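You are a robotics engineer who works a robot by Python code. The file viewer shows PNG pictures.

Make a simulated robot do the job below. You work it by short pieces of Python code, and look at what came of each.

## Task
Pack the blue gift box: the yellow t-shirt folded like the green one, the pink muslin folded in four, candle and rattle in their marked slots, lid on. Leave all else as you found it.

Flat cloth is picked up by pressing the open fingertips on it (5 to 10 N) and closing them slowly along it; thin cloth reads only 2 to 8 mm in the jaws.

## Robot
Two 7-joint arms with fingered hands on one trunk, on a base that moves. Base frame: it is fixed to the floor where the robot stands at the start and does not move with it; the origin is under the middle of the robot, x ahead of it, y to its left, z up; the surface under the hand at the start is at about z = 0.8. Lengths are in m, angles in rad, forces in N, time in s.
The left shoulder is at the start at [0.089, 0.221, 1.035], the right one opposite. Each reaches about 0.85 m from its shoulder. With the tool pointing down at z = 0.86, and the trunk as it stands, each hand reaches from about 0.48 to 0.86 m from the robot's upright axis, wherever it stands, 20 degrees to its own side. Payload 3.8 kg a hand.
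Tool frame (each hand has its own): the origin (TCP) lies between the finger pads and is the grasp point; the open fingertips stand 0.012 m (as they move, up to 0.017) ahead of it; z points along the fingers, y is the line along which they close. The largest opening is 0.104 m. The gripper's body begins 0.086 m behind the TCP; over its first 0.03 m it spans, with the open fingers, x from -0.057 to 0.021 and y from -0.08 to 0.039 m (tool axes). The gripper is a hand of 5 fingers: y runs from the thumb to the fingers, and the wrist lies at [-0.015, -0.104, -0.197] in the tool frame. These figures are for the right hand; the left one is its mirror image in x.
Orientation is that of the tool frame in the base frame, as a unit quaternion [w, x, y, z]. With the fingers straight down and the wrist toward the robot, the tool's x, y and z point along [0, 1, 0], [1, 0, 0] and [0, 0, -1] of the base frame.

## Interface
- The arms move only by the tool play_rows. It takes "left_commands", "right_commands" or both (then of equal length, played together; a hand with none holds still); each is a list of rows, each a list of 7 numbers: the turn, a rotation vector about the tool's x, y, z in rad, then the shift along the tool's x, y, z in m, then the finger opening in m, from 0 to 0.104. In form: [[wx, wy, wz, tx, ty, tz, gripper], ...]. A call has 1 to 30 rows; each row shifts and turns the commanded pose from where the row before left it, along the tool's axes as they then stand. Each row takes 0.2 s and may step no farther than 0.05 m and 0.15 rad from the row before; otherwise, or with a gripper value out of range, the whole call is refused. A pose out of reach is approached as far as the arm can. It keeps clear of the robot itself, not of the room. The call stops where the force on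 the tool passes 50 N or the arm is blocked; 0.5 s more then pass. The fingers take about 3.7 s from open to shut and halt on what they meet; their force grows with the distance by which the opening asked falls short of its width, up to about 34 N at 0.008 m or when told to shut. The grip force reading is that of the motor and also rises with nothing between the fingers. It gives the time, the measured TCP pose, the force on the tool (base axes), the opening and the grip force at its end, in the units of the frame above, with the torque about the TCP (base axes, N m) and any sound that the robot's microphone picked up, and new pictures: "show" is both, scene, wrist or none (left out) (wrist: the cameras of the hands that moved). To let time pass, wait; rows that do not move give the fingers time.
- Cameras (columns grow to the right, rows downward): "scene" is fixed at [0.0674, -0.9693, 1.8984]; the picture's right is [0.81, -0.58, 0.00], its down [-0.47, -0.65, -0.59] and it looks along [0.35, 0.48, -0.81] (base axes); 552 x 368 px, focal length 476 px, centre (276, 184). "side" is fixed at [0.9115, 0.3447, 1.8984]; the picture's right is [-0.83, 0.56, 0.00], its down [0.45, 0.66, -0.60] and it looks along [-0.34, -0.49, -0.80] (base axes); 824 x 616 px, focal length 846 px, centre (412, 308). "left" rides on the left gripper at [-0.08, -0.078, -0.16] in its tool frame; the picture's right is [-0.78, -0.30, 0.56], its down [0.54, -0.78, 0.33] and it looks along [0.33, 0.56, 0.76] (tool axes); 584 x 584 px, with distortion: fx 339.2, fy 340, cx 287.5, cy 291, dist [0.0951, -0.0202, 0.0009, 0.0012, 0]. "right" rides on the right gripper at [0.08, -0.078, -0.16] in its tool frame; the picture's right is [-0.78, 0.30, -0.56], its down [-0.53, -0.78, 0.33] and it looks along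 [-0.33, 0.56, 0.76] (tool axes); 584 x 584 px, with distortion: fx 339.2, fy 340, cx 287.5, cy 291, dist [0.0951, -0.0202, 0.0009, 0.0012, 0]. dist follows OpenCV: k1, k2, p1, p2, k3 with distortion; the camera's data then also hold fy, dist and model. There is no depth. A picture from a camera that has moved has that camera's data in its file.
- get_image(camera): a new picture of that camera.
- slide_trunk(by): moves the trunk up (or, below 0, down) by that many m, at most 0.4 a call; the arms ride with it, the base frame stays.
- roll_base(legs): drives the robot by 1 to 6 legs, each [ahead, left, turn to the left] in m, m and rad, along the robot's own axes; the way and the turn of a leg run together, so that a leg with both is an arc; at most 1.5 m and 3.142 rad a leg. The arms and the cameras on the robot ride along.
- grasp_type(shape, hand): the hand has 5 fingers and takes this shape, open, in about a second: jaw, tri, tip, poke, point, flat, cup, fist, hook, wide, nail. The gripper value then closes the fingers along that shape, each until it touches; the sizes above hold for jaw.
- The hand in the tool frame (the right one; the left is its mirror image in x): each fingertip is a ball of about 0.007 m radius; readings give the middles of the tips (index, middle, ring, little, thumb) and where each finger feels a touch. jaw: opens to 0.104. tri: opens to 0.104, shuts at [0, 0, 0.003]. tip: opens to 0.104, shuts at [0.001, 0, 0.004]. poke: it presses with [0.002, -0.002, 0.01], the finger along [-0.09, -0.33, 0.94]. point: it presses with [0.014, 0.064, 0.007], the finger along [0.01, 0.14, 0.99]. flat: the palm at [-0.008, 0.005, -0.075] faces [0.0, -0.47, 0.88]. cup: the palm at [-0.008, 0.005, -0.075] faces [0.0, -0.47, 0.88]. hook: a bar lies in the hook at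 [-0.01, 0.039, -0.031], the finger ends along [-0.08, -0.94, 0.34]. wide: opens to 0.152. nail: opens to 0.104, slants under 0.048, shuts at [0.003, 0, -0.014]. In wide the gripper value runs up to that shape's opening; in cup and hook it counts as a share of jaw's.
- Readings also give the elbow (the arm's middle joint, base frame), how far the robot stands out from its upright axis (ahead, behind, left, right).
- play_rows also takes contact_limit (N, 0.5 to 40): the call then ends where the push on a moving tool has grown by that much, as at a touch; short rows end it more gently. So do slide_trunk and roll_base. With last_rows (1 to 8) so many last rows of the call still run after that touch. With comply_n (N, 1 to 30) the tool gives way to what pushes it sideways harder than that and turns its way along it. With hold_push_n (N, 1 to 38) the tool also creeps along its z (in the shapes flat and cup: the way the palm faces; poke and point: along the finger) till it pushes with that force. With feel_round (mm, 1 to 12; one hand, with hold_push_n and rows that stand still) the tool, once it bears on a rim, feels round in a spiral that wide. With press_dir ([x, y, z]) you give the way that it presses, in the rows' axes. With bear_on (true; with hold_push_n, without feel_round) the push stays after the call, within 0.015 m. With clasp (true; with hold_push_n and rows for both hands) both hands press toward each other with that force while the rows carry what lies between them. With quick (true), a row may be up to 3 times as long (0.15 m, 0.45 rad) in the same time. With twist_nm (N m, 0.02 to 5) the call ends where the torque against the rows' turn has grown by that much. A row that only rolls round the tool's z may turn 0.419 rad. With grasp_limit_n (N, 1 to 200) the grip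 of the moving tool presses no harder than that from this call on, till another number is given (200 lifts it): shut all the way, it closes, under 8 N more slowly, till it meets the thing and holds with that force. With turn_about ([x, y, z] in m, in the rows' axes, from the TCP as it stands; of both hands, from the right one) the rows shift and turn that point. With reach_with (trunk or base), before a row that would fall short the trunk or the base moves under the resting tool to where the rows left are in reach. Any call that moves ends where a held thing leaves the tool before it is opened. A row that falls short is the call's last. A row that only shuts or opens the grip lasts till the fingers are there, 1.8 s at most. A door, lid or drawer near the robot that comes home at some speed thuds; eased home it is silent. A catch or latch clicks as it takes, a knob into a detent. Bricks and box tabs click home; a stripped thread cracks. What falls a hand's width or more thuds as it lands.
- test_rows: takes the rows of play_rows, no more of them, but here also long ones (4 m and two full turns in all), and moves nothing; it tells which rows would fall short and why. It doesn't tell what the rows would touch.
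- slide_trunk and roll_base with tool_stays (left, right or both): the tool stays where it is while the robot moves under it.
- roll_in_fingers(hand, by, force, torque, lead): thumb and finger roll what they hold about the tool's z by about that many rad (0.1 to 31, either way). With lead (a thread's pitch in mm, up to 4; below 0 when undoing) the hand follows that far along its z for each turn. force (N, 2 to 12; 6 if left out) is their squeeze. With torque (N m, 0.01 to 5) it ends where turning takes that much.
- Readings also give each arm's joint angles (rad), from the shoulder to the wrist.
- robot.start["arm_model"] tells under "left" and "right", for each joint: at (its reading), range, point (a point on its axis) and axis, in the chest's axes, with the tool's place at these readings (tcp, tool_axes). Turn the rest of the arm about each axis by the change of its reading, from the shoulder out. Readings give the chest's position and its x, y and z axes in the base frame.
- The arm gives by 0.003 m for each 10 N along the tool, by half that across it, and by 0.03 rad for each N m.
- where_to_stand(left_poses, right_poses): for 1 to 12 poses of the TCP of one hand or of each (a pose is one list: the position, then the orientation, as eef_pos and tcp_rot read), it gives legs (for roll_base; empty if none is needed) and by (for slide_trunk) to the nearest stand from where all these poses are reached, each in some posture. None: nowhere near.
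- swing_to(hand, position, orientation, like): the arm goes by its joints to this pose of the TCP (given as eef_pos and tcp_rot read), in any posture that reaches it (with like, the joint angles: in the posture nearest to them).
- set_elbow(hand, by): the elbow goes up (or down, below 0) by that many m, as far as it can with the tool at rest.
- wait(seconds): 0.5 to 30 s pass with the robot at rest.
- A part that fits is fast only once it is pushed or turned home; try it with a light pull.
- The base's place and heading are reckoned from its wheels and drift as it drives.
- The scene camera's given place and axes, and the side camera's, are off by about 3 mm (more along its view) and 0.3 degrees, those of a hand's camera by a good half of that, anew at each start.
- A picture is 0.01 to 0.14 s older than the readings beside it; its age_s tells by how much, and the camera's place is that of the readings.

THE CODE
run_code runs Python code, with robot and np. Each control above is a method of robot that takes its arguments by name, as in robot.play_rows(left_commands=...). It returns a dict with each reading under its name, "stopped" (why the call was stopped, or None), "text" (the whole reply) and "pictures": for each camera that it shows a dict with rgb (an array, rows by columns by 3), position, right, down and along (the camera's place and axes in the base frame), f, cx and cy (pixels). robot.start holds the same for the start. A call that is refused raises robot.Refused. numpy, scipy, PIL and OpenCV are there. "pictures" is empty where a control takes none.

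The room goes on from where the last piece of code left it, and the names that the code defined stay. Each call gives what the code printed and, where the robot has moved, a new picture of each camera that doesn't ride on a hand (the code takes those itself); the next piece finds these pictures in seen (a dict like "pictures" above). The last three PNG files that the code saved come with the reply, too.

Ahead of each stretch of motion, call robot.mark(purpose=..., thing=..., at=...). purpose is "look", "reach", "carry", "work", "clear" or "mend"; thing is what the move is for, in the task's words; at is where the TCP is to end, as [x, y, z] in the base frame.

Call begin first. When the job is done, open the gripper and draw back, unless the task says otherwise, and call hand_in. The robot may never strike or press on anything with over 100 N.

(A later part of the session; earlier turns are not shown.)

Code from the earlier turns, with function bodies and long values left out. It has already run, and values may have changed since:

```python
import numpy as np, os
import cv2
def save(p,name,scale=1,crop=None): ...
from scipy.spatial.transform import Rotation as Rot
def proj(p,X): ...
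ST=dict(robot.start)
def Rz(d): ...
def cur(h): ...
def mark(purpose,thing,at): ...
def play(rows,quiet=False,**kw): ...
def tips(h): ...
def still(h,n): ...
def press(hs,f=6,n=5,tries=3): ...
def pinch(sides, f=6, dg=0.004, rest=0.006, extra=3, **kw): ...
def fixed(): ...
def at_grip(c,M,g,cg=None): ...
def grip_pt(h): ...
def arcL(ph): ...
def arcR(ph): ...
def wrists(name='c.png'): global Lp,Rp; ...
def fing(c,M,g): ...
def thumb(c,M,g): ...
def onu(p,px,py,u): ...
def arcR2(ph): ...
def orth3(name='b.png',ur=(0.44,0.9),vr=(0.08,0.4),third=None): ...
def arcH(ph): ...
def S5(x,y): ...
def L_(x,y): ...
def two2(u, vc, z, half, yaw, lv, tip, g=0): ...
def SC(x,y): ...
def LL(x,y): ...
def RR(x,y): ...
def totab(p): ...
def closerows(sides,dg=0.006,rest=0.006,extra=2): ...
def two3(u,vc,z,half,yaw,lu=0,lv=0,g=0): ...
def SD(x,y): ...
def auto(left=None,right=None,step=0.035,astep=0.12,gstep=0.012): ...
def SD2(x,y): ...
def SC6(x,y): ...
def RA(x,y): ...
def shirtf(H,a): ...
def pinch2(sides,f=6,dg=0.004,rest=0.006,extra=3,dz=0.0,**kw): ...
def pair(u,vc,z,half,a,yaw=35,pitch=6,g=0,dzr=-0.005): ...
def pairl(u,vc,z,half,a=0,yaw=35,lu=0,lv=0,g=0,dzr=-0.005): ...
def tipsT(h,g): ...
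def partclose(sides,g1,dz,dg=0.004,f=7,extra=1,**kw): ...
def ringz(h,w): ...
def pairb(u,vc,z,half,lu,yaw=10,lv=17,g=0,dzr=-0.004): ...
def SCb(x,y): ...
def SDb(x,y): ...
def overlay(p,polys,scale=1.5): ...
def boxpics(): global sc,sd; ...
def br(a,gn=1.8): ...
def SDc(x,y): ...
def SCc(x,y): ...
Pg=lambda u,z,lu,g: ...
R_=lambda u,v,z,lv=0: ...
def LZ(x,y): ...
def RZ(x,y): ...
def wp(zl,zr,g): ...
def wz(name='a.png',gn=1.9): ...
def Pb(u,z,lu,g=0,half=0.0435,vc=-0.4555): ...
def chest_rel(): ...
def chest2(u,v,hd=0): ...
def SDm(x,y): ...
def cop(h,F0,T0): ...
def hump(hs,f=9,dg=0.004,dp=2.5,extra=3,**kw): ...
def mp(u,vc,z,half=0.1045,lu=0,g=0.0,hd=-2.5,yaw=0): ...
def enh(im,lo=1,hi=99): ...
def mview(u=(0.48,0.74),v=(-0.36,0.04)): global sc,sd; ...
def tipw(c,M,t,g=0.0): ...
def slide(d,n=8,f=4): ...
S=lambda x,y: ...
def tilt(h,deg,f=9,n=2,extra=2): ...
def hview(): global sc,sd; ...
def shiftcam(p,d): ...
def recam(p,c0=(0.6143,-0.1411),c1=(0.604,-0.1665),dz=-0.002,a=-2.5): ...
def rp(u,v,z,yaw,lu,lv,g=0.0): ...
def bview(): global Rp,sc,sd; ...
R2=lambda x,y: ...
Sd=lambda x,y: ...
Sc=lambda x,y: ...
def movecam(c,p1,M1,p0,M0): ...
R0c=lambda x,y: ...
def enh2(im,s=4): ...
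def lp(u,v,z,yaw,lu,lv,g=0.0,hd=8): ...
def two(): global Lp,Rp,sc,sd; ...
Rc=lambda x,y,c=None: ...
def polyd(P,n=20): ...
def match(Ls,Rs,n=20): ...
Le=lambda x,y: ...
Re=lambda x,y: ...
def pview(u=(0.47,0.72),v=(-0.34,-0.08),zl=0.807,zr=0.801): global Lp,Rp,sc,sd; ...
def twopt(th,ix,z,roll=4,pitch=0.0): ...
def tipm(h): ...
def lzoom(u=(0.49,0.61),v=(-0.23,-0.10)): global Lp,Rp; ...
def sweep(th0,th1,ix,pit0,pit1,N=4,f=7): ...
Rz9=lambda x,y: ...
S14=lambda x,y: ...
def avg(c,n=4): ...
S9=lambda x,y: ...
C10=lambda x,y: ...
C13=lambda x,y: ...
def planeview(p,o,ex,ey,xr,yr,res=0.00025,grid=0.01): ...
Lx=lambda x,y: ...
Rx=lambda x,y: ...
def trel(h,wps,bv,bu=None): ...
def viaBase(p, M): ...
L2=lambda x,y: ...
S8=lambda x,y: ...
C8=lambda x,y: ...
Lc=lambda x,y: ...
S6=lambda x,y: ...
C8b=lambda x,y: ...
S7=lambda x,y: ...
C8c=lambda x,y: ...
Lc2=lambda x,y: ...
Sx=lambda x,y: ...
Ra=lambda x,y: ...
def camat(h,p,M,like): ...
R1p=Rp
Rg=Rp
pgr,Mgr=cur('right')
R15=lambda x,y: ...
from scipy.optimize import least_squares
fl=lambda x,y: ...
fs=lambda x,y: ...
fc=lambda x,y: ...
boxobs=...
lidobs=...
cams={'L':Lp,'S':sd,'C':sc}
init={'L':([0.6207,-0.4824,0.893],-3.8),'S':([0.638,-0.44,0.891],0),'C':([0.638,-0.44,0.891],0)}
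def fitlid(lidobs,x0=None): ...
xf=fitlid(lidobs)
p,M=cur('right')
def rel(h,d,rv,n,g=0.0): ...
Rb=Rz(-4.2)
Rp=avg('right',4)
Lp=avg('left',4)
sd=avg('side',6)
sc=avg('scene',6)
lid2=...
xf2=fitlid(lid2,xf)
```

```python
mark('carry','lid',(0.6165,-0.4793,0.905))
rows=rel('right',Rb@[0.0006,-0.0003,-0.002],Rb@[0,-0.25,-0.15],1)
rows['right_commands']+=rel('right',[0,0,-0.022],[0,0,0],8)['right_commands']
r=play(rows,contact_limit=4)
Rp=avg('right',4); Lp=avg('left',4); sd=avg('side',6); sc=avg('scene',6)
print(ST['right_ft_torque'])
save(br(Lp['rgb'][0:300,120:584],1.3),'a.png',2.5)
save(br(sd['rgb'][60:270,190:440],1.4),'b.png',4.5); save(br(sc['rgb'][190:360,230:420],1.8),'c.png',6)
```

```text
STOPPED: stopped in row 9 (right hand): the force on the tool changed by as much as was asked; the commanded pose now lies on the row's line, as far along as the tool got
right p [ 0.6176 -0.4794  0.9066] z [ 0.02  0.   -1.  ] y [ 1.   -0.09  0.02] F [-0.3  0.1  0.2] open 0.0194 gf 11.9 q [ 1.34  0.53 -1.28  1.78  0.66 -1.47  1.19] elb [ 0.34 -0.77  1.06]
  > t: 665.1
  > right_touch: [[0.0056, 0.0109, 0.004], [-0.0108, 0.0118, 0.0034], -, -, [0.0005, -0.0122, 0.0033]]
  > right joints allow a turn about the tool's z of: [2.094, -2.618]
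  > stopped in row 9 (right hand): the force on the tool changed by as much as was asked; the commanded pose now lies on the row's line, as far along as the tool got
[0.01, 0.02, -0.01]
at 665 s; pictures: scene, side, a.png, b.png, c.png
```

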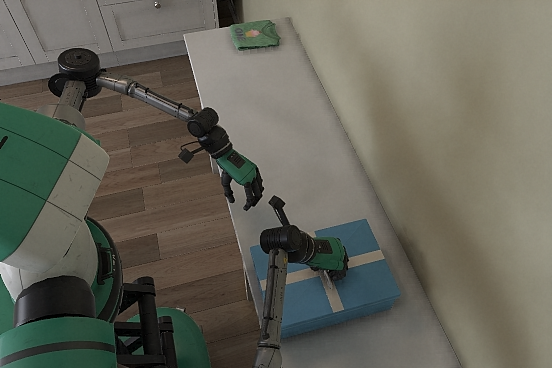

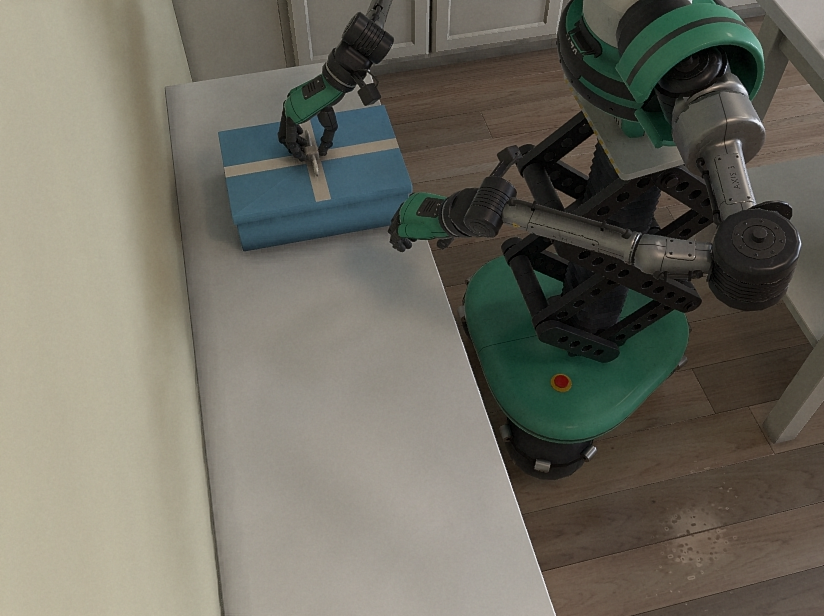

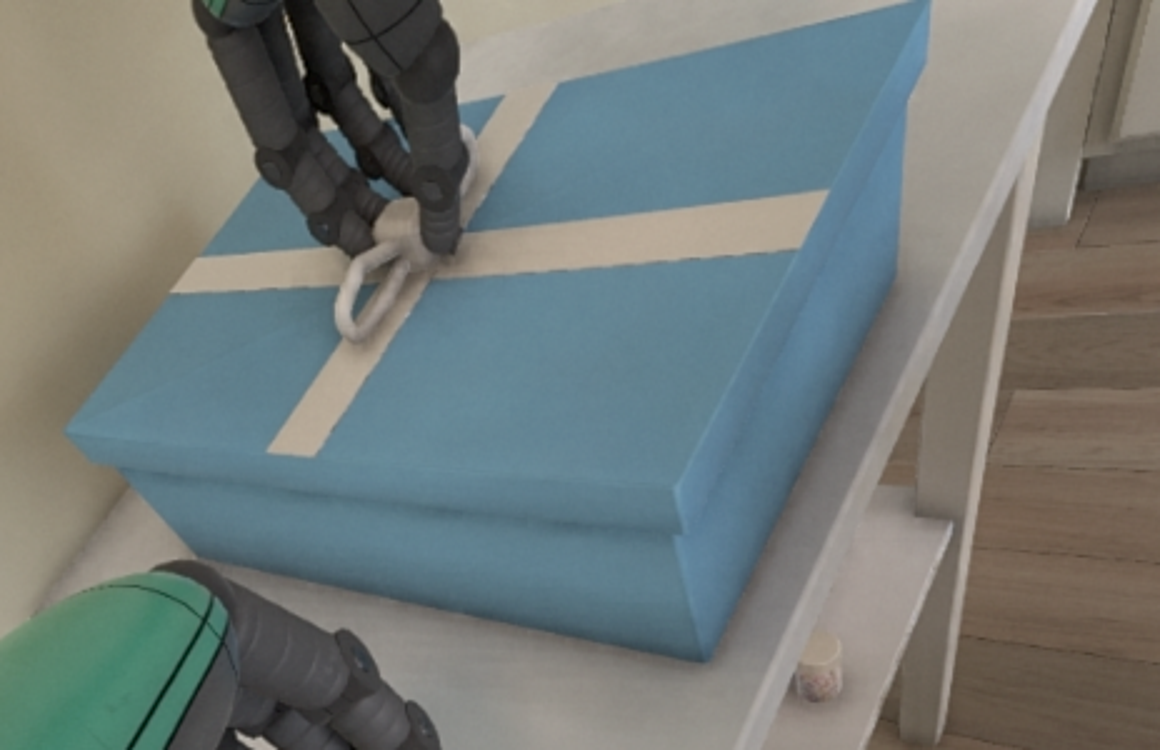

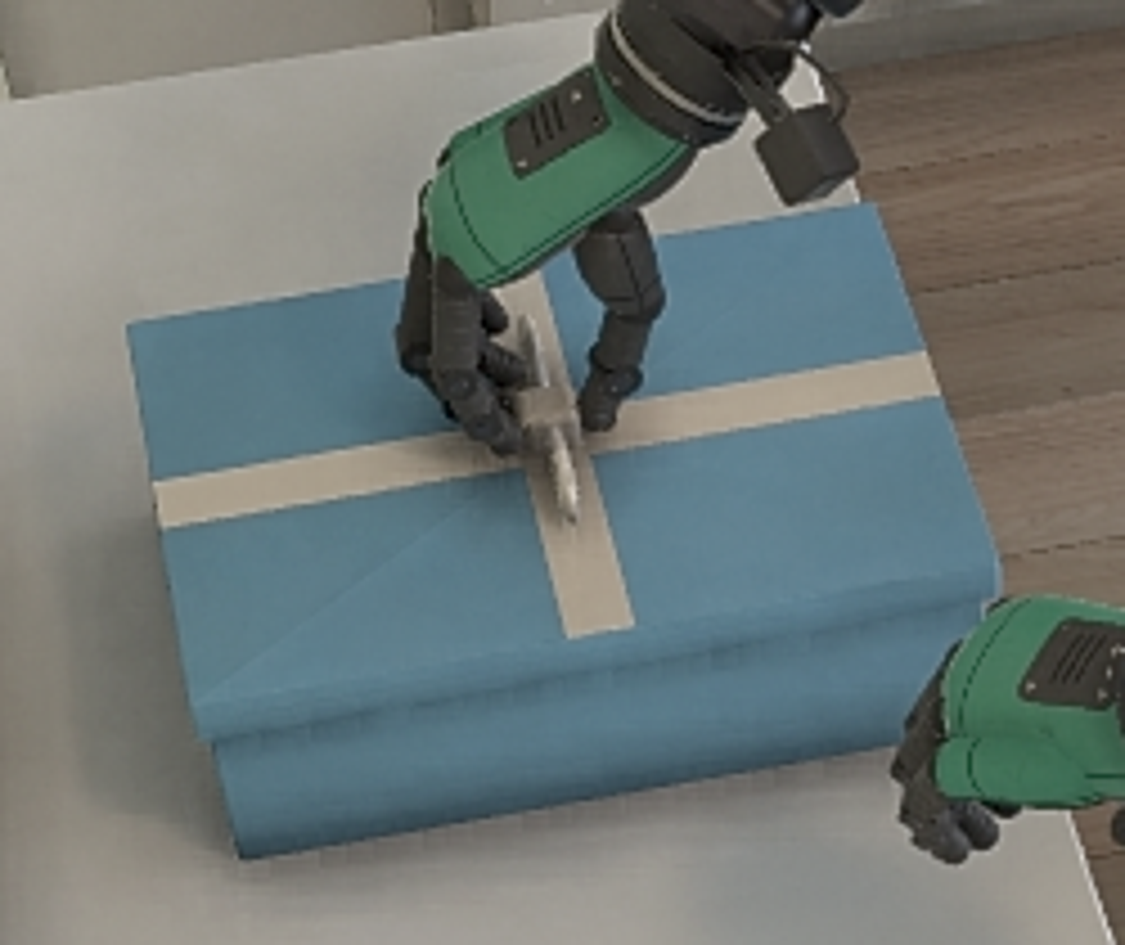

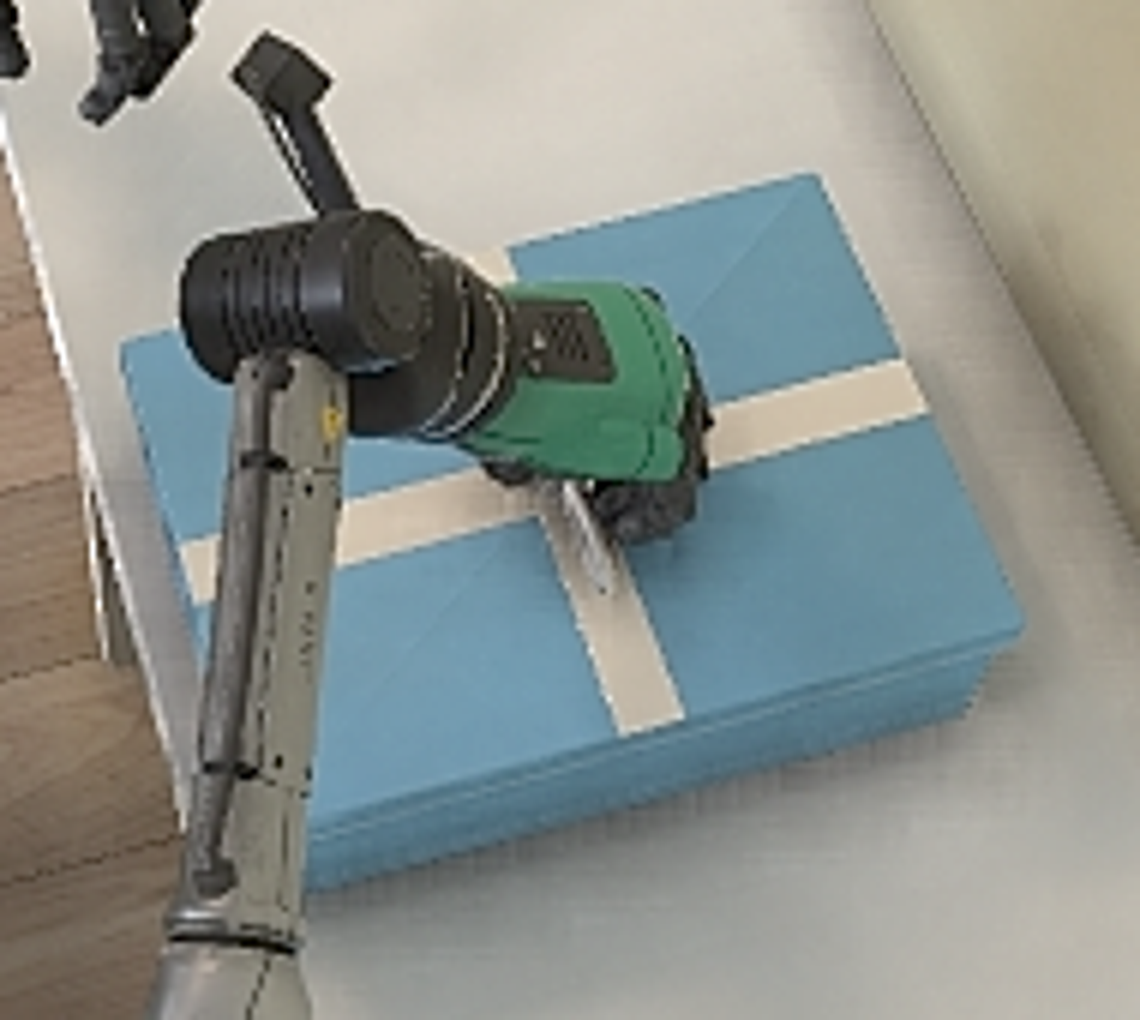

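```python
lid3={'L':[((1,1,0),fl(65,433)),((1,1,-1),fl(90,461)),((-1,1,0),fl(676,488)),((-1,1,-1),fl(685,536)),((-1,-1,0),fl(931,-2)),(('r',1,0),fl(267,453)),(('-r',1,0),fl(316,457)),((1,'r',0),fl(169,294)),((1,'-r',0),fl(198,258)),((-1,'r',0),fl(799,248)),((-1,'-r',0),fl(830,189)),(('r',-1,0),fl(505,95)),(('-r',-1,0),fl(559,82))],
 'S':[((1,-1,0),fs(126,326)),((-1,-1,0),fs(875,201)),((-1,1,0),fs(997,556)),((1,1,0),fs(190,706)),((1,1,-1),fs(199,743)),(('r',1,0),fs(567,638)),(('-r',1,0),fs(635,625)),((1,'-r',0),fs(152,483)),((1,'r',0),fs(160,529)),((-1,'-r',0),fs(925,351)),((-1,'r',0),fs(940,393))],
 'C':[((-1,1,0),fc(120,345)),((1,1,0),fc(818,173)),((1,-1,0),fc(1024,621)),((1,'r',0),fc(902,358)),((1,'-r',0),fc(931,413)),(('r',-1,0),fc(683,718)),(('-r',-1,0),fc(620,736)),((-1,'r',0),fc(179,545)),((-1,'-r',0),fc(197,605))]}
xf3=fitlid(lid3,xf2)
mark('work','lid',(0.6176,-0.4794,0.902))
r=play({'right_commands':still('right',8)},hold_push_n=12)
print(r['text'][-600:]); print(tipm('right'))
Lq=avg('left',4); save(br(Lq['rgb'][0:300,120:584],1.3),'a.png',2.5)
```

```text
L 0.51 1.21 [-0.0005  0.0028  0.0008] [ 0.2  -0.68 -0.49]
S 0.32 0.65 [0.0033 0.0006 0.0025] [ 0.4   0.26 -0.63]
C 0.27 0.65 [-0.0035  0.001  -0.0029] [-0.38 -0.33 -0.64]
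dims [0.1437 0.0986 0.0887 0.1488 0.1035 0.0189 0.0128]
lid top centre [0.0006 0.0002 0.0041] +- [0.0002 0.0003 0.0002] rot deg [-0.2284 -0.0397  0.5874] +- [0.1145 0.076  0.0672]
right p [ 0.6176 -0.4794  0.9053] z [ 0.02  0.   -1.  ] y [ 1.   -0.09  0.02] F [-0.4  0.6 10.4] open 0.0194 gf 11.8 q [ 1.33  0.53 -1.28  1.78  0.65 -1.46  1.19] elb [ 0.34 -0.77  1.06]
  > t: 666.9
  > left_mean force: [-0.49, -0.25, -0.45]
  > right_mean force: [-0.22, 0.32, 8.37]
  > right_touch: [[0.0058, 0.0107, 0.0039], [-0.011, 0.0117, 0.0035], -, -, [0.0004, -0.0131, 0.0029]]
  > right joints allow a turn about the tool's z of: [2.094, -2.618]
 0.0], [-0.0413, 0.0132, -0.0113], [-0.0001, -0.0178, 0.003]]
right_touch: [[0.0058, 0.0107, 0.0039], [-0.011, 0.0117, 0.0035], -, -, [0.0004, -0.0131, 0.0029]]
right_joint angles: [1.33, 0.534, -1.279, 1.782, 0.653, -1.464, 1.189]
right_elbow: [0.056, -0.836, 1.0591]
right joints allow a turn about the tool's z of: [2.094, -2.618]
trunk travel left (down, up): [-0.227, 0.229]
robot x, y, heading: [-0.0776, -0.3964, -0.412]
stands out: [0.61, 0.38, 0.58, 0.42]
chest position: [-0.0715, -0.403, 1.1543]
chest axes: [[0.9073, -0.3974, -0.1378], [0.4012, 0.916, -0.0002], [0.1263, -0.0551, 0.9905]]
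[array([ 0.6339, -0.4748,  0.9015]), array([ 0.6326, -0.492 ,  0.9017]), array([ 0.626 , -0.5077,  0.9054]), array([ 0.6269, -0.5217,  0.9166]), array([ 0.5999, -0.4779,  0.9019])]
at 667 s; pictures: scene, side, a.png
```

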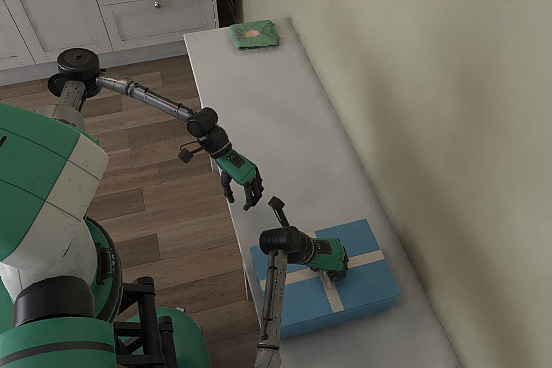

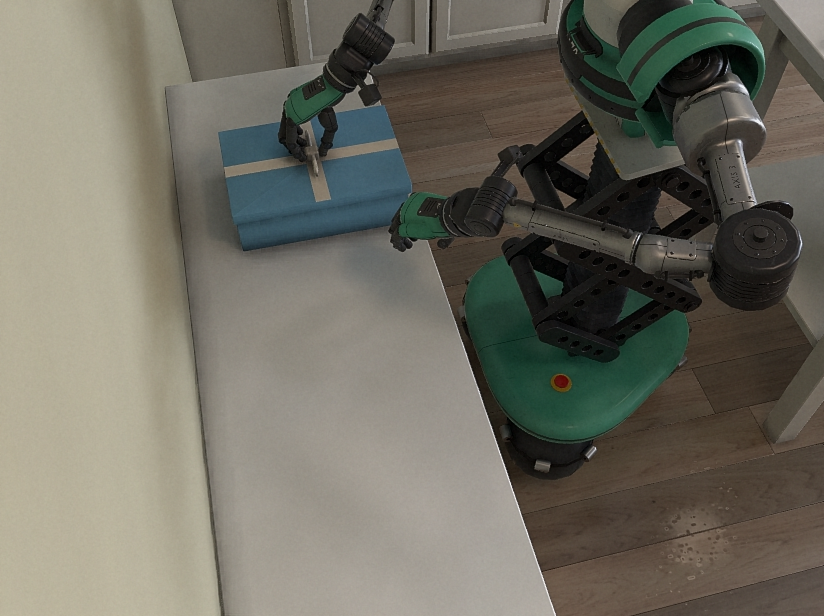

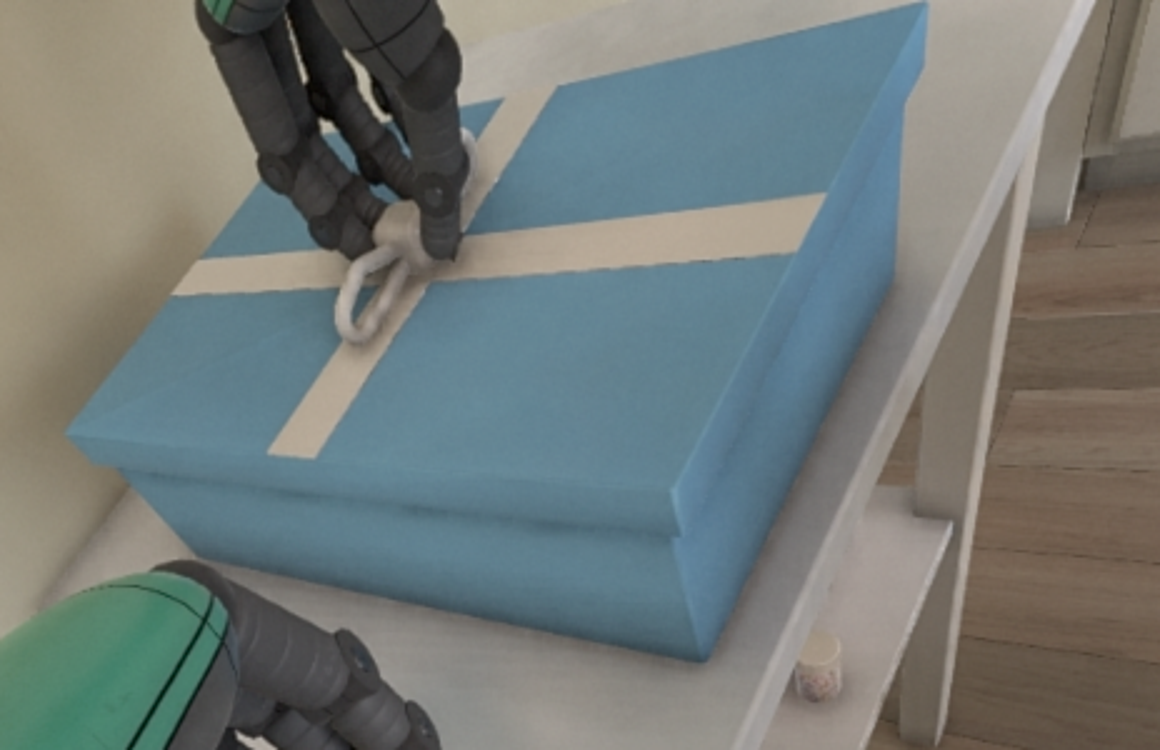

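```python
r=play({'right_commands':still('right',8)},hold_push_n=20)
print([l for l in r['text'].split('\n') if 'sound' in l or 'click' in l])
Lq2=avg('left',4); save(br(Lq2['rgb'][0:300,120:584],1.3),'a.png',2.5)
g0=cv2.cvtColor(Lq['rgb'].astype(np.uint8),cv2.COLOR_RGB2GRAY); 
def trk(a,b,pts):
    A=cv2.cvtColor(a['rgb'].astype(np.uint8),cv2.COLOR_RGB2GRAY); B=cv2.cvtColor(b['rgb'].astype(np.uint8),cv2.COLOR_RGB2GRAY)
    B=np.clip(B*(A.mean()/B.mean()),0,255).astype(np.uint8)
    P=np.float32(pts).reshape(-1,1,2); Q,_,_=cv2.calcOpticalFlowPyrLK(A,B,P,None,winSize=(15,15),maxLevel=1); return (Q-P).reshape(-1,2).round(2).tolist()
pts=[fl(67,435),fl(290,455),fl(185,277),fl(812,222),fl(530,92),fl(706,660)]
print(trk(Lp,Lq,pts)); print(trk(Lq,Lq2,pts))
```

```text
right p [ 0.618  -0.4791  0.9026] z [ 0.03  0.   -1.  ] y [ 1.   -0.09  0.03] F [-1.9 -0.1 18.4] open 0.02 gf 11.7 q [ 1.32  0.53 -1.28  1.78  0.64 -1.46  1.19] elb [ 0.34 -0.77  1.06]
  > t: 668.7
  > left_mean force: [-0.47, -0.22, -0.44]
  > right_mean force: [-0.73, -0.19, 15.86]
  > right_touch: [[0.0064, 0.0104, 0.0028], [-0.0113, 0.0111, 0.0028], -, -, [0.0013, -0.0143, 0.004]]
  > right joints allow a turn about the tool's z of: [2.094, -2.618]
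[]
[[0.3100000023841858, 0.800000011920929], [0.05999999865889549, 0.6200000047683716], [0.4399999976158142, 0.8600000143051147], [-1.409999966621399, 1.6799999475479126], [0.4300000071525574, -0.23000000417232513], [-1.1100000143051147, 0.05000000074505806]]
[[0.49000000953674316, 1.0499999523162842], [-0.25, 0.7699999809265137], [0.05999999865889549, 0.8799999952316284], [-1.6299999952316284, 1.1399999856948853], [0.41999998688697815, -0.4099999964237213], [-0.2199999988079071, 0.10999999940395355]]
at 669 s; pictures: scene, side, a.png
```

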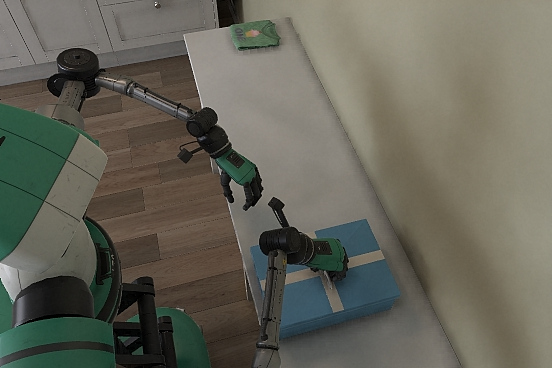

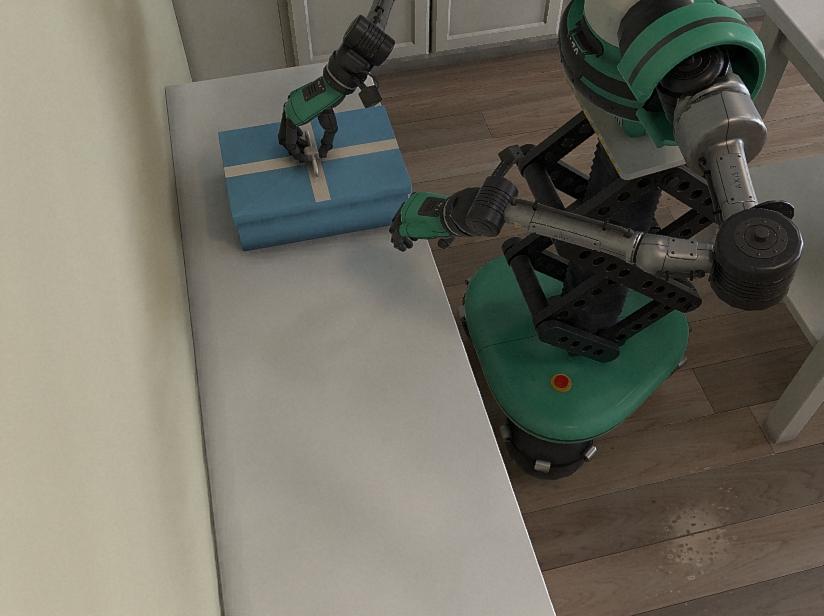

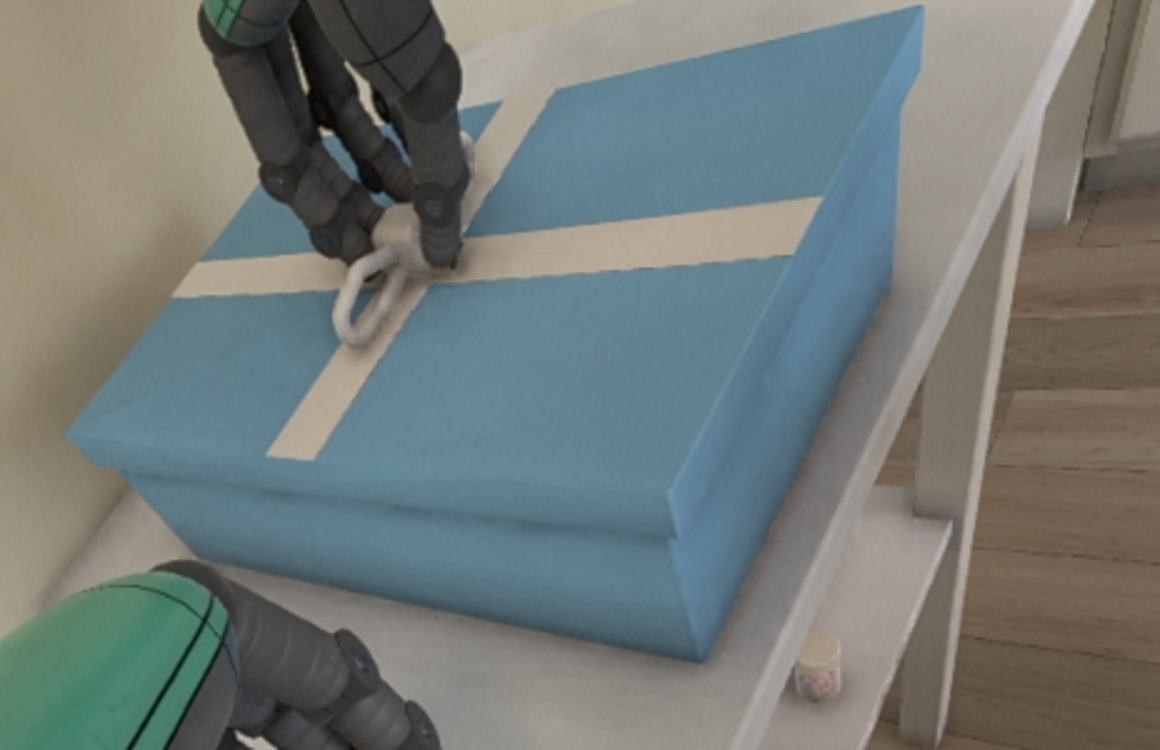

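```python
mark('work','lid',(0.618,-0.479,0.908))
rows=rel('right',[0,0,0.0105],[0,0,0],5); rows['right_commands']+=[[0,0,0,0,0,0,0.0]]*3
r=play(rows)
Lq3=avg('left',4); save(br(Lq3['rgb'][0:300,120:584],1.3),'a.png',2.5); print(trk(Lq2,Lq3,pts))
```

```text
right p [ 0.618  -0.4793  0.9039] z [ 0.02 -0.   -1.  ] y [ 1.   -0.09  0.02] F [-0.3  0.1  3.7] open 0.02 gf 12.2 q [ 1.33  0.53 -1.27  1.78  0.65 -1.47  1.18] elb [ 0.34 -0.76  1.06]
  > t: 670.4
  > left_mean force: [-0.35, -0.44, -0.48]
  > right_mean force: [-0.24, 0.13, 3.85]
  > right_touch: [[0.0063, 0.0124, 0.003], [-0.0113, 0.0118, 0.0041], -, -, [-0.0002, -0.0125, 0.0028]]
  > right joints allow a turn about the tool's z of: [2.094, -2.618]
[[-1.2300000190734863, -1.100000023841858], [-1.090000033378601, -0.8799999952316284], [0.5400000214576721, -2.140000104904175], [0.6299999952316284, -0.09000000357627869], [1.1699999570846558, -0.9399999976158142], [0.7099999785423279, 0.2199999988079071]]
at 670 s; pictures: scene, side, a.png
```

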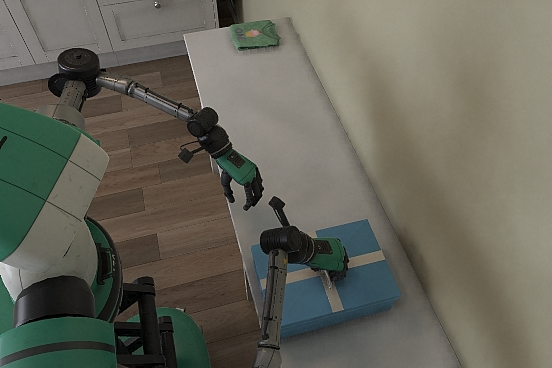

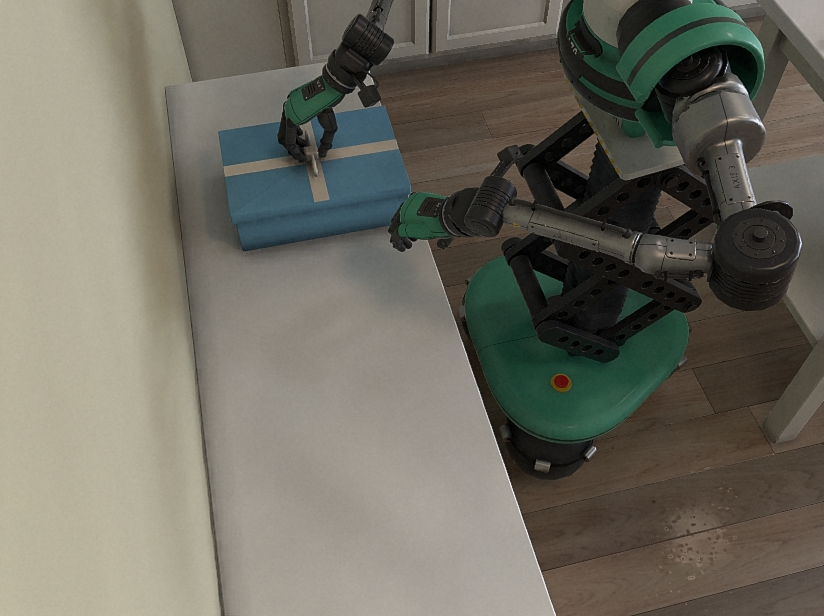

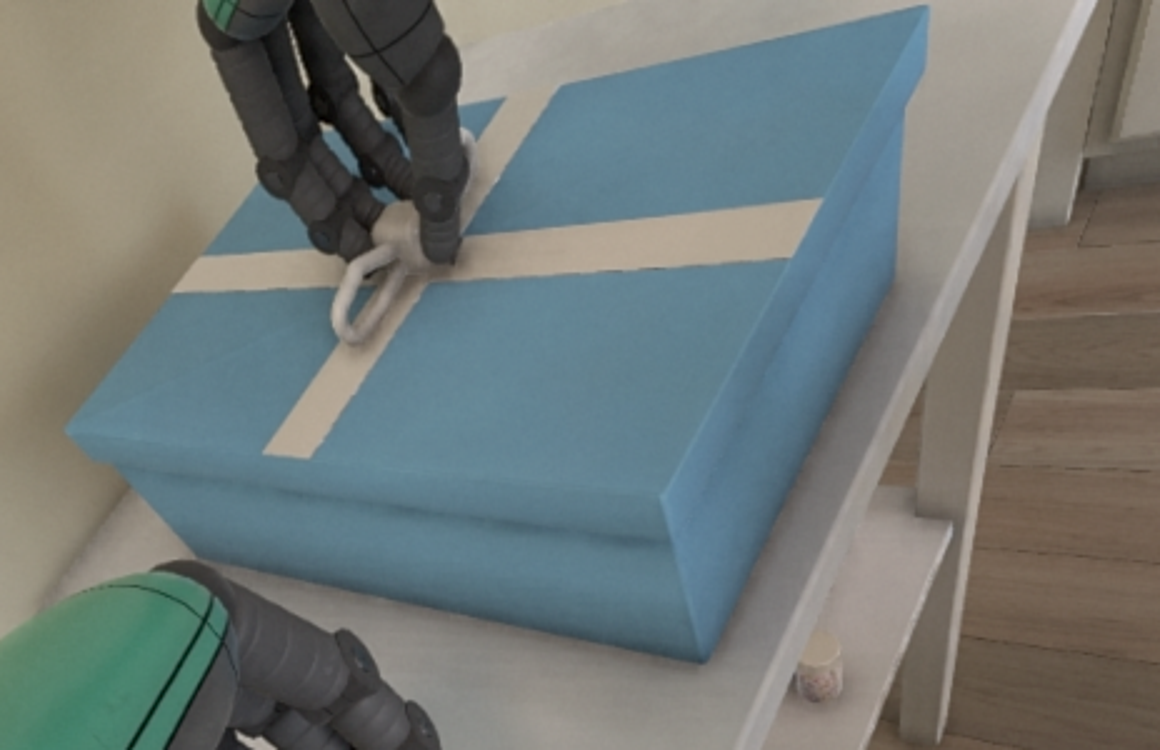

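```python
from scipy.ndimage import map_coordinates, gaussian_filter
def edgefit(P,x,nm,show=None):
    a,b,h,A,B,H,w=x[:7]; c=x[13:19]; Rb0=Rot.from_rotvec(c[3:]).as_matrix()@Rz(-3.8); o=np.array(init['L'][0])+c[:3]
    I=P['rgb'].astype(float); Z=(I[...,2]-I[...,0])/(I.sum(2)+1); Y=np.log(I.mean(2)+1)
    Rr=np.log(I[...,0]+1)
    s=lambda p,q,n:[np.array(p)+(np.array(q)-np.array(p))*t for t in np.linspace(0,1,n)]
    lidE=[((A,B*0.9,0),(A,0.03,0),10),((A,-0.025,0),(A,-0.06,0),4),((-0.03,-B,0),(-A*0.9,-B,0),12),((-0.045,w,0),(-A*0.95,w,0),10),((-0.045,-w,0),(-A*0.95,-w,0),10),((0.07,w,0),(A*0.95,w,0),8),((0.07,-w,0),(A*0.95,-w,0),8),((w,0.075,0),(w,B*0.95,0),5),((-w,0.06,0),(-w,B*0.95,0),6),((-w,-0.06,0),(-w,-B*0.95,0),5),((w*0.6,B,0),(-w*0.6,B,0),4),((-A,w*0.6,0),(-A,-w*0.6,0),4),((-A,-B,-0.003),(-A,-B,-0.015),3)]
    boxE=[((a*0.8,b,-h),(-a*0.95,b,-h),20),((-a,b*0.95,-h),(-a,-b*0.95,-h),16),((-a,-b,-0.03),(-a,-b,-h*0.9),8),((a,b,-0.03),(a,b,-h*0.85),8)]
    def world(y,X,lid):
        X=np.array(X)
        if lid: X=X@Rot.from_rotvec(y[3:6]).as_matrix().T+y[:3]
        else: X=X@Rz(np.degrees(y[9])).T+y[6:9]
        return X@Rb0.T+o
    y=np.r_[x[7:13],0,0,0,0]
    for it in range(4):
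        obs=[]
        for lid,E in((1,lidE),(0,boxE)):
            for p,q,n in E:
                X=np.array(s(p,q,n)); uv=proj(P,world(y,X,lid)); d=uv[-1]-uv[0]; d/=np.linalg.norm(d); nr=np.array([-d[1],d[0]])
                for Xi,u in zip(X,uv):
                    t=np.arange(-5,5.01,0.1); pr=np.mean([map_coordinates(Rr,[(u+k*d)[1]+t*nr[1],(u+k*d)[0]+t*nr[0]],order=3,mode='nearest') for k in(-1.5,-0.5,0.5,1.5)],0) if False else np.mean([cv2.remap(Rr.astype(np.float32),((u+k*d)[0]+t*nr[0]).astype(np.float32)[None],((u+k*d)[1]+t*nr[1]).astype(np.float32)[None],cv2.INTER_CUBIC)[0] for k in(-1.5,-0.5,0.5,1.5)],0)
                    g=np.abs(np.gradient(gaussian_filter(pr,4))); g[:10]=0; g[-10:]=0; i=g.argmax(); W=np.clip(g[max(i-10,0):i+11]-0.5*g[i],0,None); tt=(t[max(i-10,0):i+11]*W).sum()/W.sum()
                    obs.append((lid,Xi,u+tt*nr,nr))
        f=lambda y:np.array([(proj(P,world(y,[X],lid))[0]-u)@nr for lid,X,u,nr in obs])
        so=least_squares(f,y,loss='soft_l1',f_scale=0.2,x_scale=0.001); y=so.x
    print(nm,'rms',np.round(np.median(np.abs(so.fun)),2),'lid',np.round(y[:3]*1000,2),np.round(np.degrees(y[3:6]),2),'box',np.round(y[6:9]*1000,2),np.round(np.degrees(y[9]),2),'rel',np.round((y[:3]-y[6:9])*1000,2),np.round(np.degrees(y[5]-y[9]),2))
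    return y
for P,nm in((Lp,'1N'),(Lq,'11N'),(Lq2,'19N'),(Lq3,'4N')): edgefit(P,xf3,nm)
```

```text
1N rms 0.14 lid [-0.03  0.6   4.84] [ 0.04 -0.19  0.76] box [-0.63  1.03 -0.36] 0.18 rel [ 0.6  -0.43  5.2 ] 0.58
11N rms 0.15 lid [0.1  0.25 4.26] [ 0.06 -0.13  0.69] box [-0.58  0.93 -0.32] 0.16 rel [ 0.67 -0.68  4.58] 0.53
19N rms 0.16 lid [0.4  0.74 4.16] [ 0.05 -0.17  0.69] box [-0.32  0.96 -0.42] 0.17 rel [ 0.73 -0.21  4.59] 0.52
4N rms 0.14 lid [1.03 0.46 4.5 ] [ 0.03 -0.16 -0.11] box [-0.17  1.02 -0.22] 0.13 rel [ 1.2  -0.56  4.72] -0.24
at 670 s; pictures: none, as the robot has not moved
```

```python
mark('work','lid',(0.618,-0.479,0.901))
r=play({'right_commands':still('right',7)},hold_push_n=24)
r=play({'right_commands':still('right',12)},hold_push_n=37)
Lq4=avg('left',4); save(br(Lq4['rgb'][0:300,120:584],1.3),'a.png',2.5); edgefit(Lq4,xf3,'36N'); print(tipm('right'))
```

```text
right p [ 0.6183 -0.4791  0.9018] z [ 0.02  0.01 -1.  ] y [ 1.   -0.09  0.02] F [-1.  -0.9 21.5] open 0.0215 gf 12.3 q [ 1.32  0.53 -1.27  1.77  0.64 -1.46  1.18] elb [ 0.34 -0.76  1.06]
  > t: 672.0
  > left_mean force: [-0.3, -0.32, -0.36]
  > right_mean force: [-1.25, -0.23, 17.54]
  > right_touch: [[0.0064, 0.0123, 0.0027], [-0.011, 0.0121, 0.0032], -, -, [0.0025, -0.0149, 0.0062]]
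  > right joints allow a turn about the tool's z of: [2.094, -2.618]
right p [ 0.6179 -0.4785  0.9011] z [ 0.03  0.01 -1.  ] y [ 1.   -0.09  0.03] F [-2.6 -2.5 36. ] open 0.0226 gf 11.8 q [ 1.31  0.53 -1.27  1.77  0.64 -1.45  1.18] elb [ 0.34 -0.76  1.05]
  > t: 674.6
  > left_mean force: [-0.21, -0.33, -0.36]
  > right_mean force: [-2.66, -1.23, 33.93]
  > right_touch: [[0.0063, 0.0125, 0.0025], [-0.0109, 0.0125, 0.0029], -, -, [0.0035, -0.0172, 0.0072]]
  > right joints allow a turn about the tool's z of: [2.094, -2.618]
36N rms 0.15 lid [1.59 1.16 3.67] [ 0.06 -0.13 -0.27] box [ 0.24  1.42 -0.23] 0.12 rel [ 1.35 -0.26  3.9 ] -0.39
[array([ 0.6356, -0.4735,  0.8985]), array([ 0.633 , -0.4905,  0.8984]), array([ 0.6264, -0.5068,  0.9011]), array([ 0.6272, -0.5209,  0.9123]), array([ 0.6014, -0.4769,  0.899 ])]
at 675 s; pictures: scene, side, a.png
```

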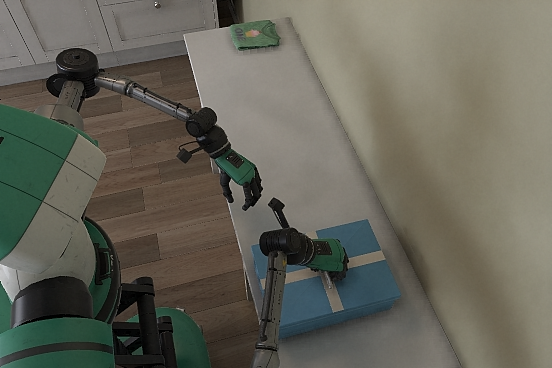

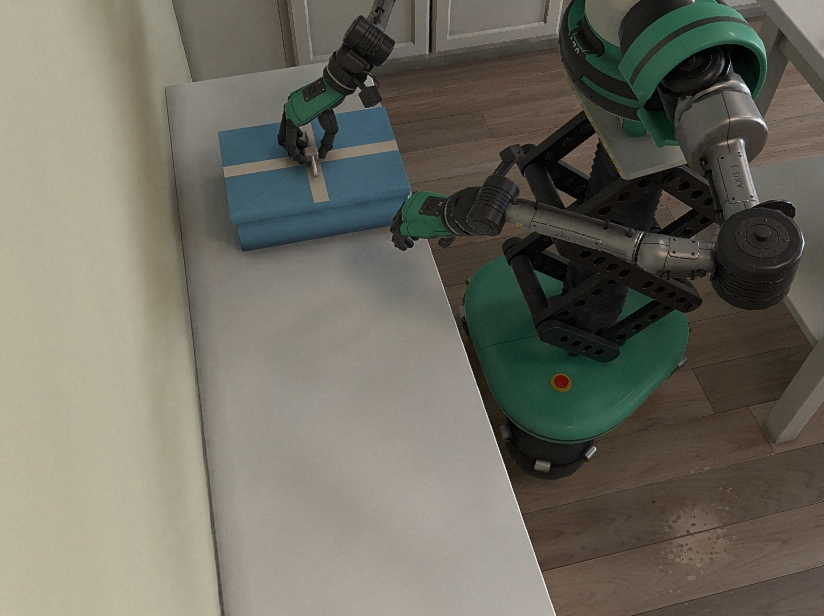

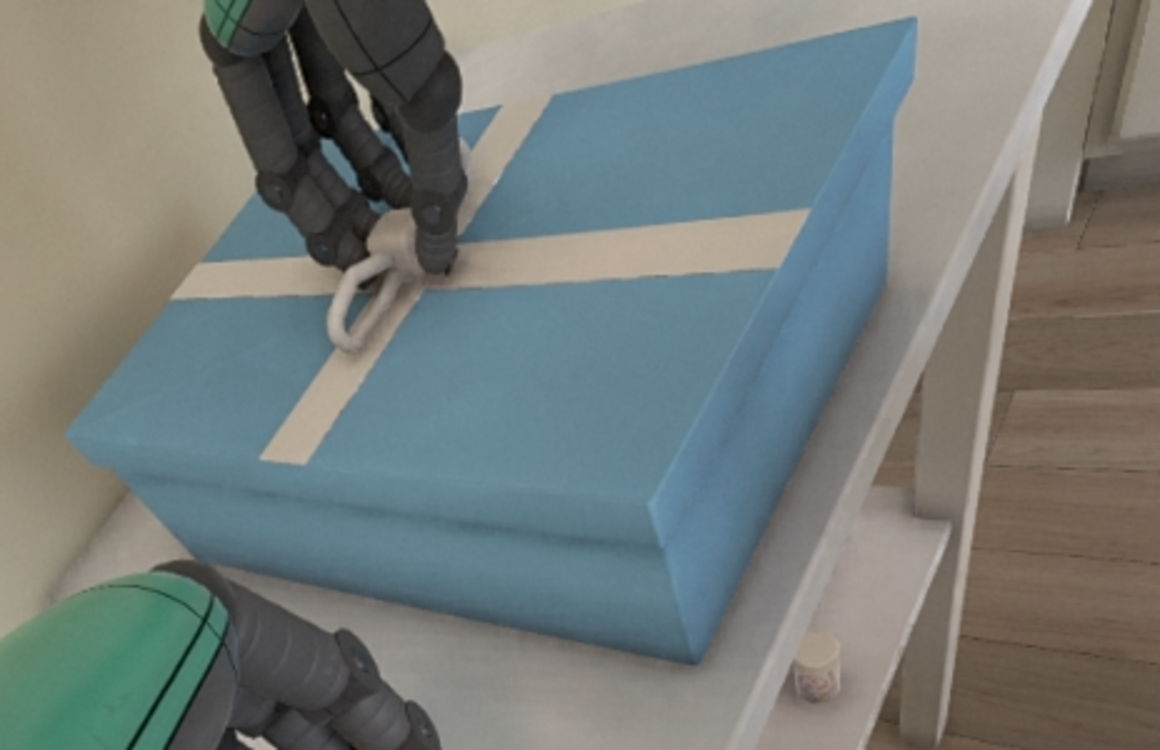

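```python
mark('work','lid',(0.618,-0.479,0.903))
rows=rel('right',[0,0,0.021],[0,0,0],7); rows['right_commands']+=[[0,0,0,0,0,0,0.0]]*2
r=play(rows)
Lq5=avg('left',4); save(br(Lq5['rgb'][0:300,120:584],1.3),'a.png',2.5); y5=edgefit(Lq5,xf3,'eased')
```

```text
right p [ 0.6186 -0.4792  0.9032] z [ 0.02  0.   -1.  ] y [ 1.   -0.08  0.02] F [-0.5  0.1  4.6] open 0.0215 gf 12.5 q [ 1.31  0.53 -1.26  1.77  0.65 -1.47  1.17] elb [ 0.34 -0.76  1.05]
  > t: 676.5
  > left_mean force: [-0.5, -0.31, -0.47]
  > right_mean force: [-0.19, 0.69, 4.29]
  > right_touch: [[0.0062, 0.0115, 0.0031], [-0.0107, 0.012, 0.0034], -, -, [0.0003, -0.012, 0.0023]]
  > right joints allow a turn about the tool's z of: [2.094, -2.618]
eased rms 0.14 lid [2.12 0.48 4.54] [ 0.06 -0.12 -0.37] box [ 0.84  1.45 -0.3 ] 0.09 rel [ 1.28 -0.96  4.84] -0.47
at 677 s; pictures: scene, side, a.png
```

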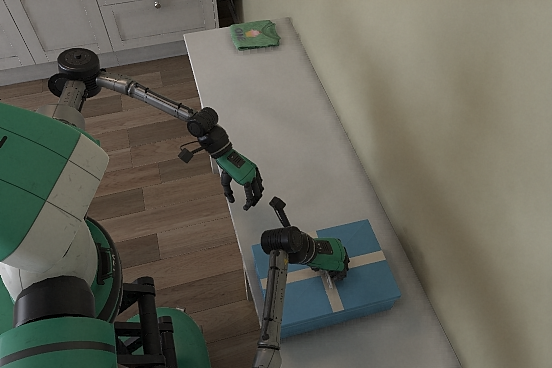

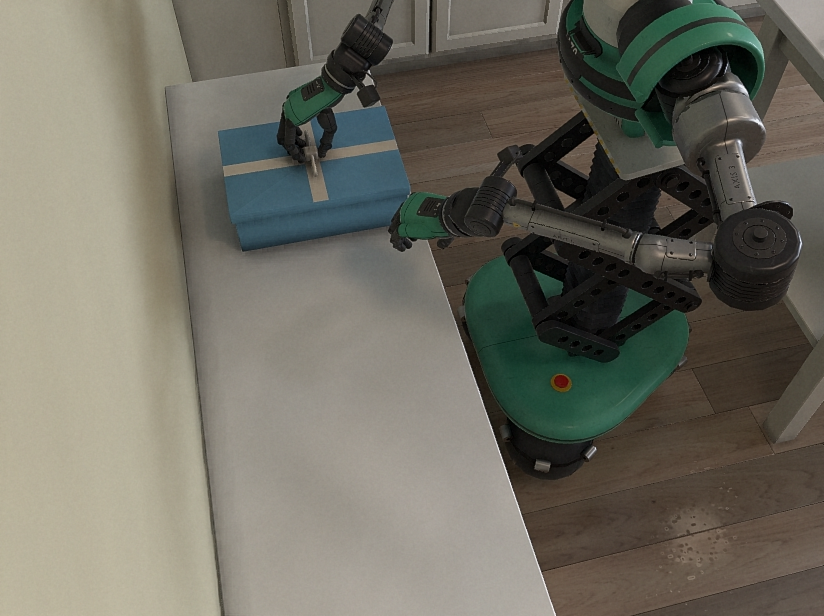

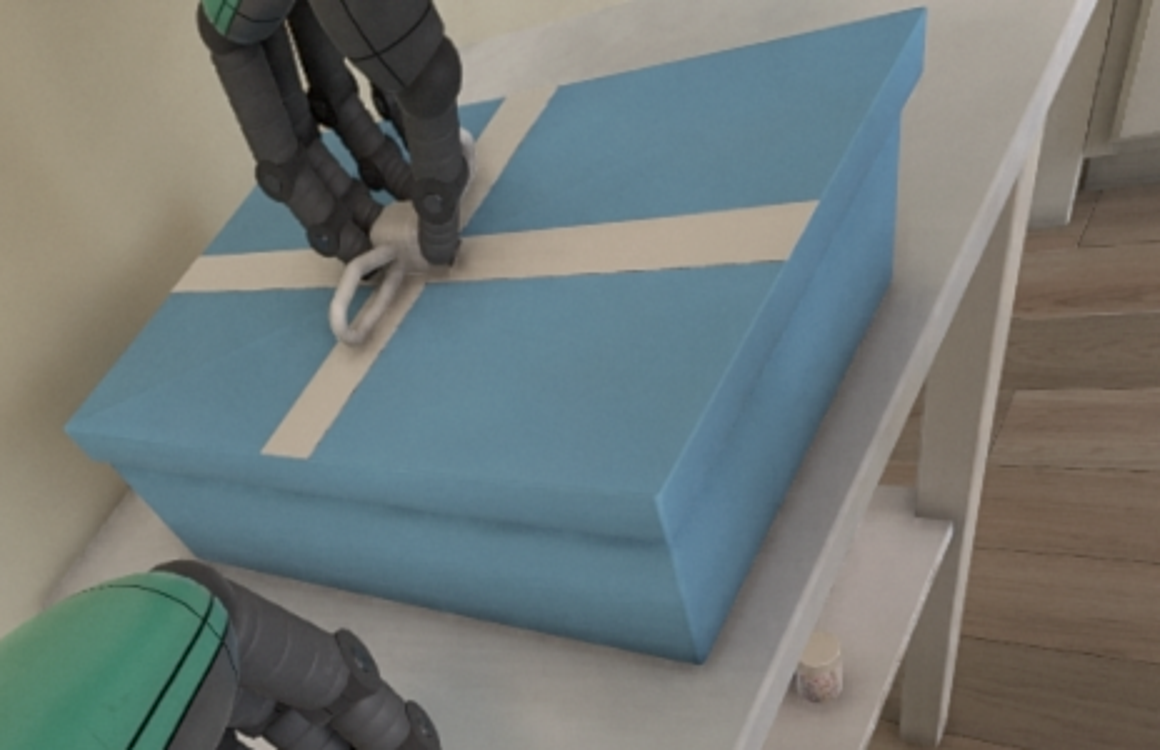

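```python
mark('work','lid',(0.6186,-0.479,0.907))
rows=rel('right',[0,0,0.007],[0,0,0],3); rows['right_commands']+=[[0,0,0,0,0,0,0.0]]*3
r=play(rows)
Lq6=avg('left',4); save(br(Lq6['rgb'][0:300,120:584],1.3),'a.png',2.5); y6=edgefit(Lq6,xf3,'pull')
```

```text
right p [ 0.6186 -0.4794  0.9064] z [ 0.01  0.   -1.  ] y [ 1.   -0.08  0.01] F [-0.4  0.1 -1.1] open 0.0212 gf 11.6 q [ 1.32  0.52 -1.25  1.78  0.65 -1.48  1.17] elb [ 0.34 -0.76  1.06]
  > t: 678.3
  > left_mean force: [-0.49, -0.31, -0.49]
  > right_mean force: [-0.26, 0.12, -0.87]
  > right_touch: [[0.0061, 0.0117, 0.0029], [-0.0115, 0.0115, 0.0038], -, -, [-0.0002, -0.0121, 0.0024]]
  > right joints allow a turn about the tool's z of: [2.094, -2.618]
pull rms 0.14 lid [1.88 0.65 6.95] [ 0.09  0.02 -0.47] box [ 0.76  1.24 -0.43] 0.07 rel [ 1.12 -0.59  7.38] -0.54
at 678 s; pictures: scene, side, a.png
```

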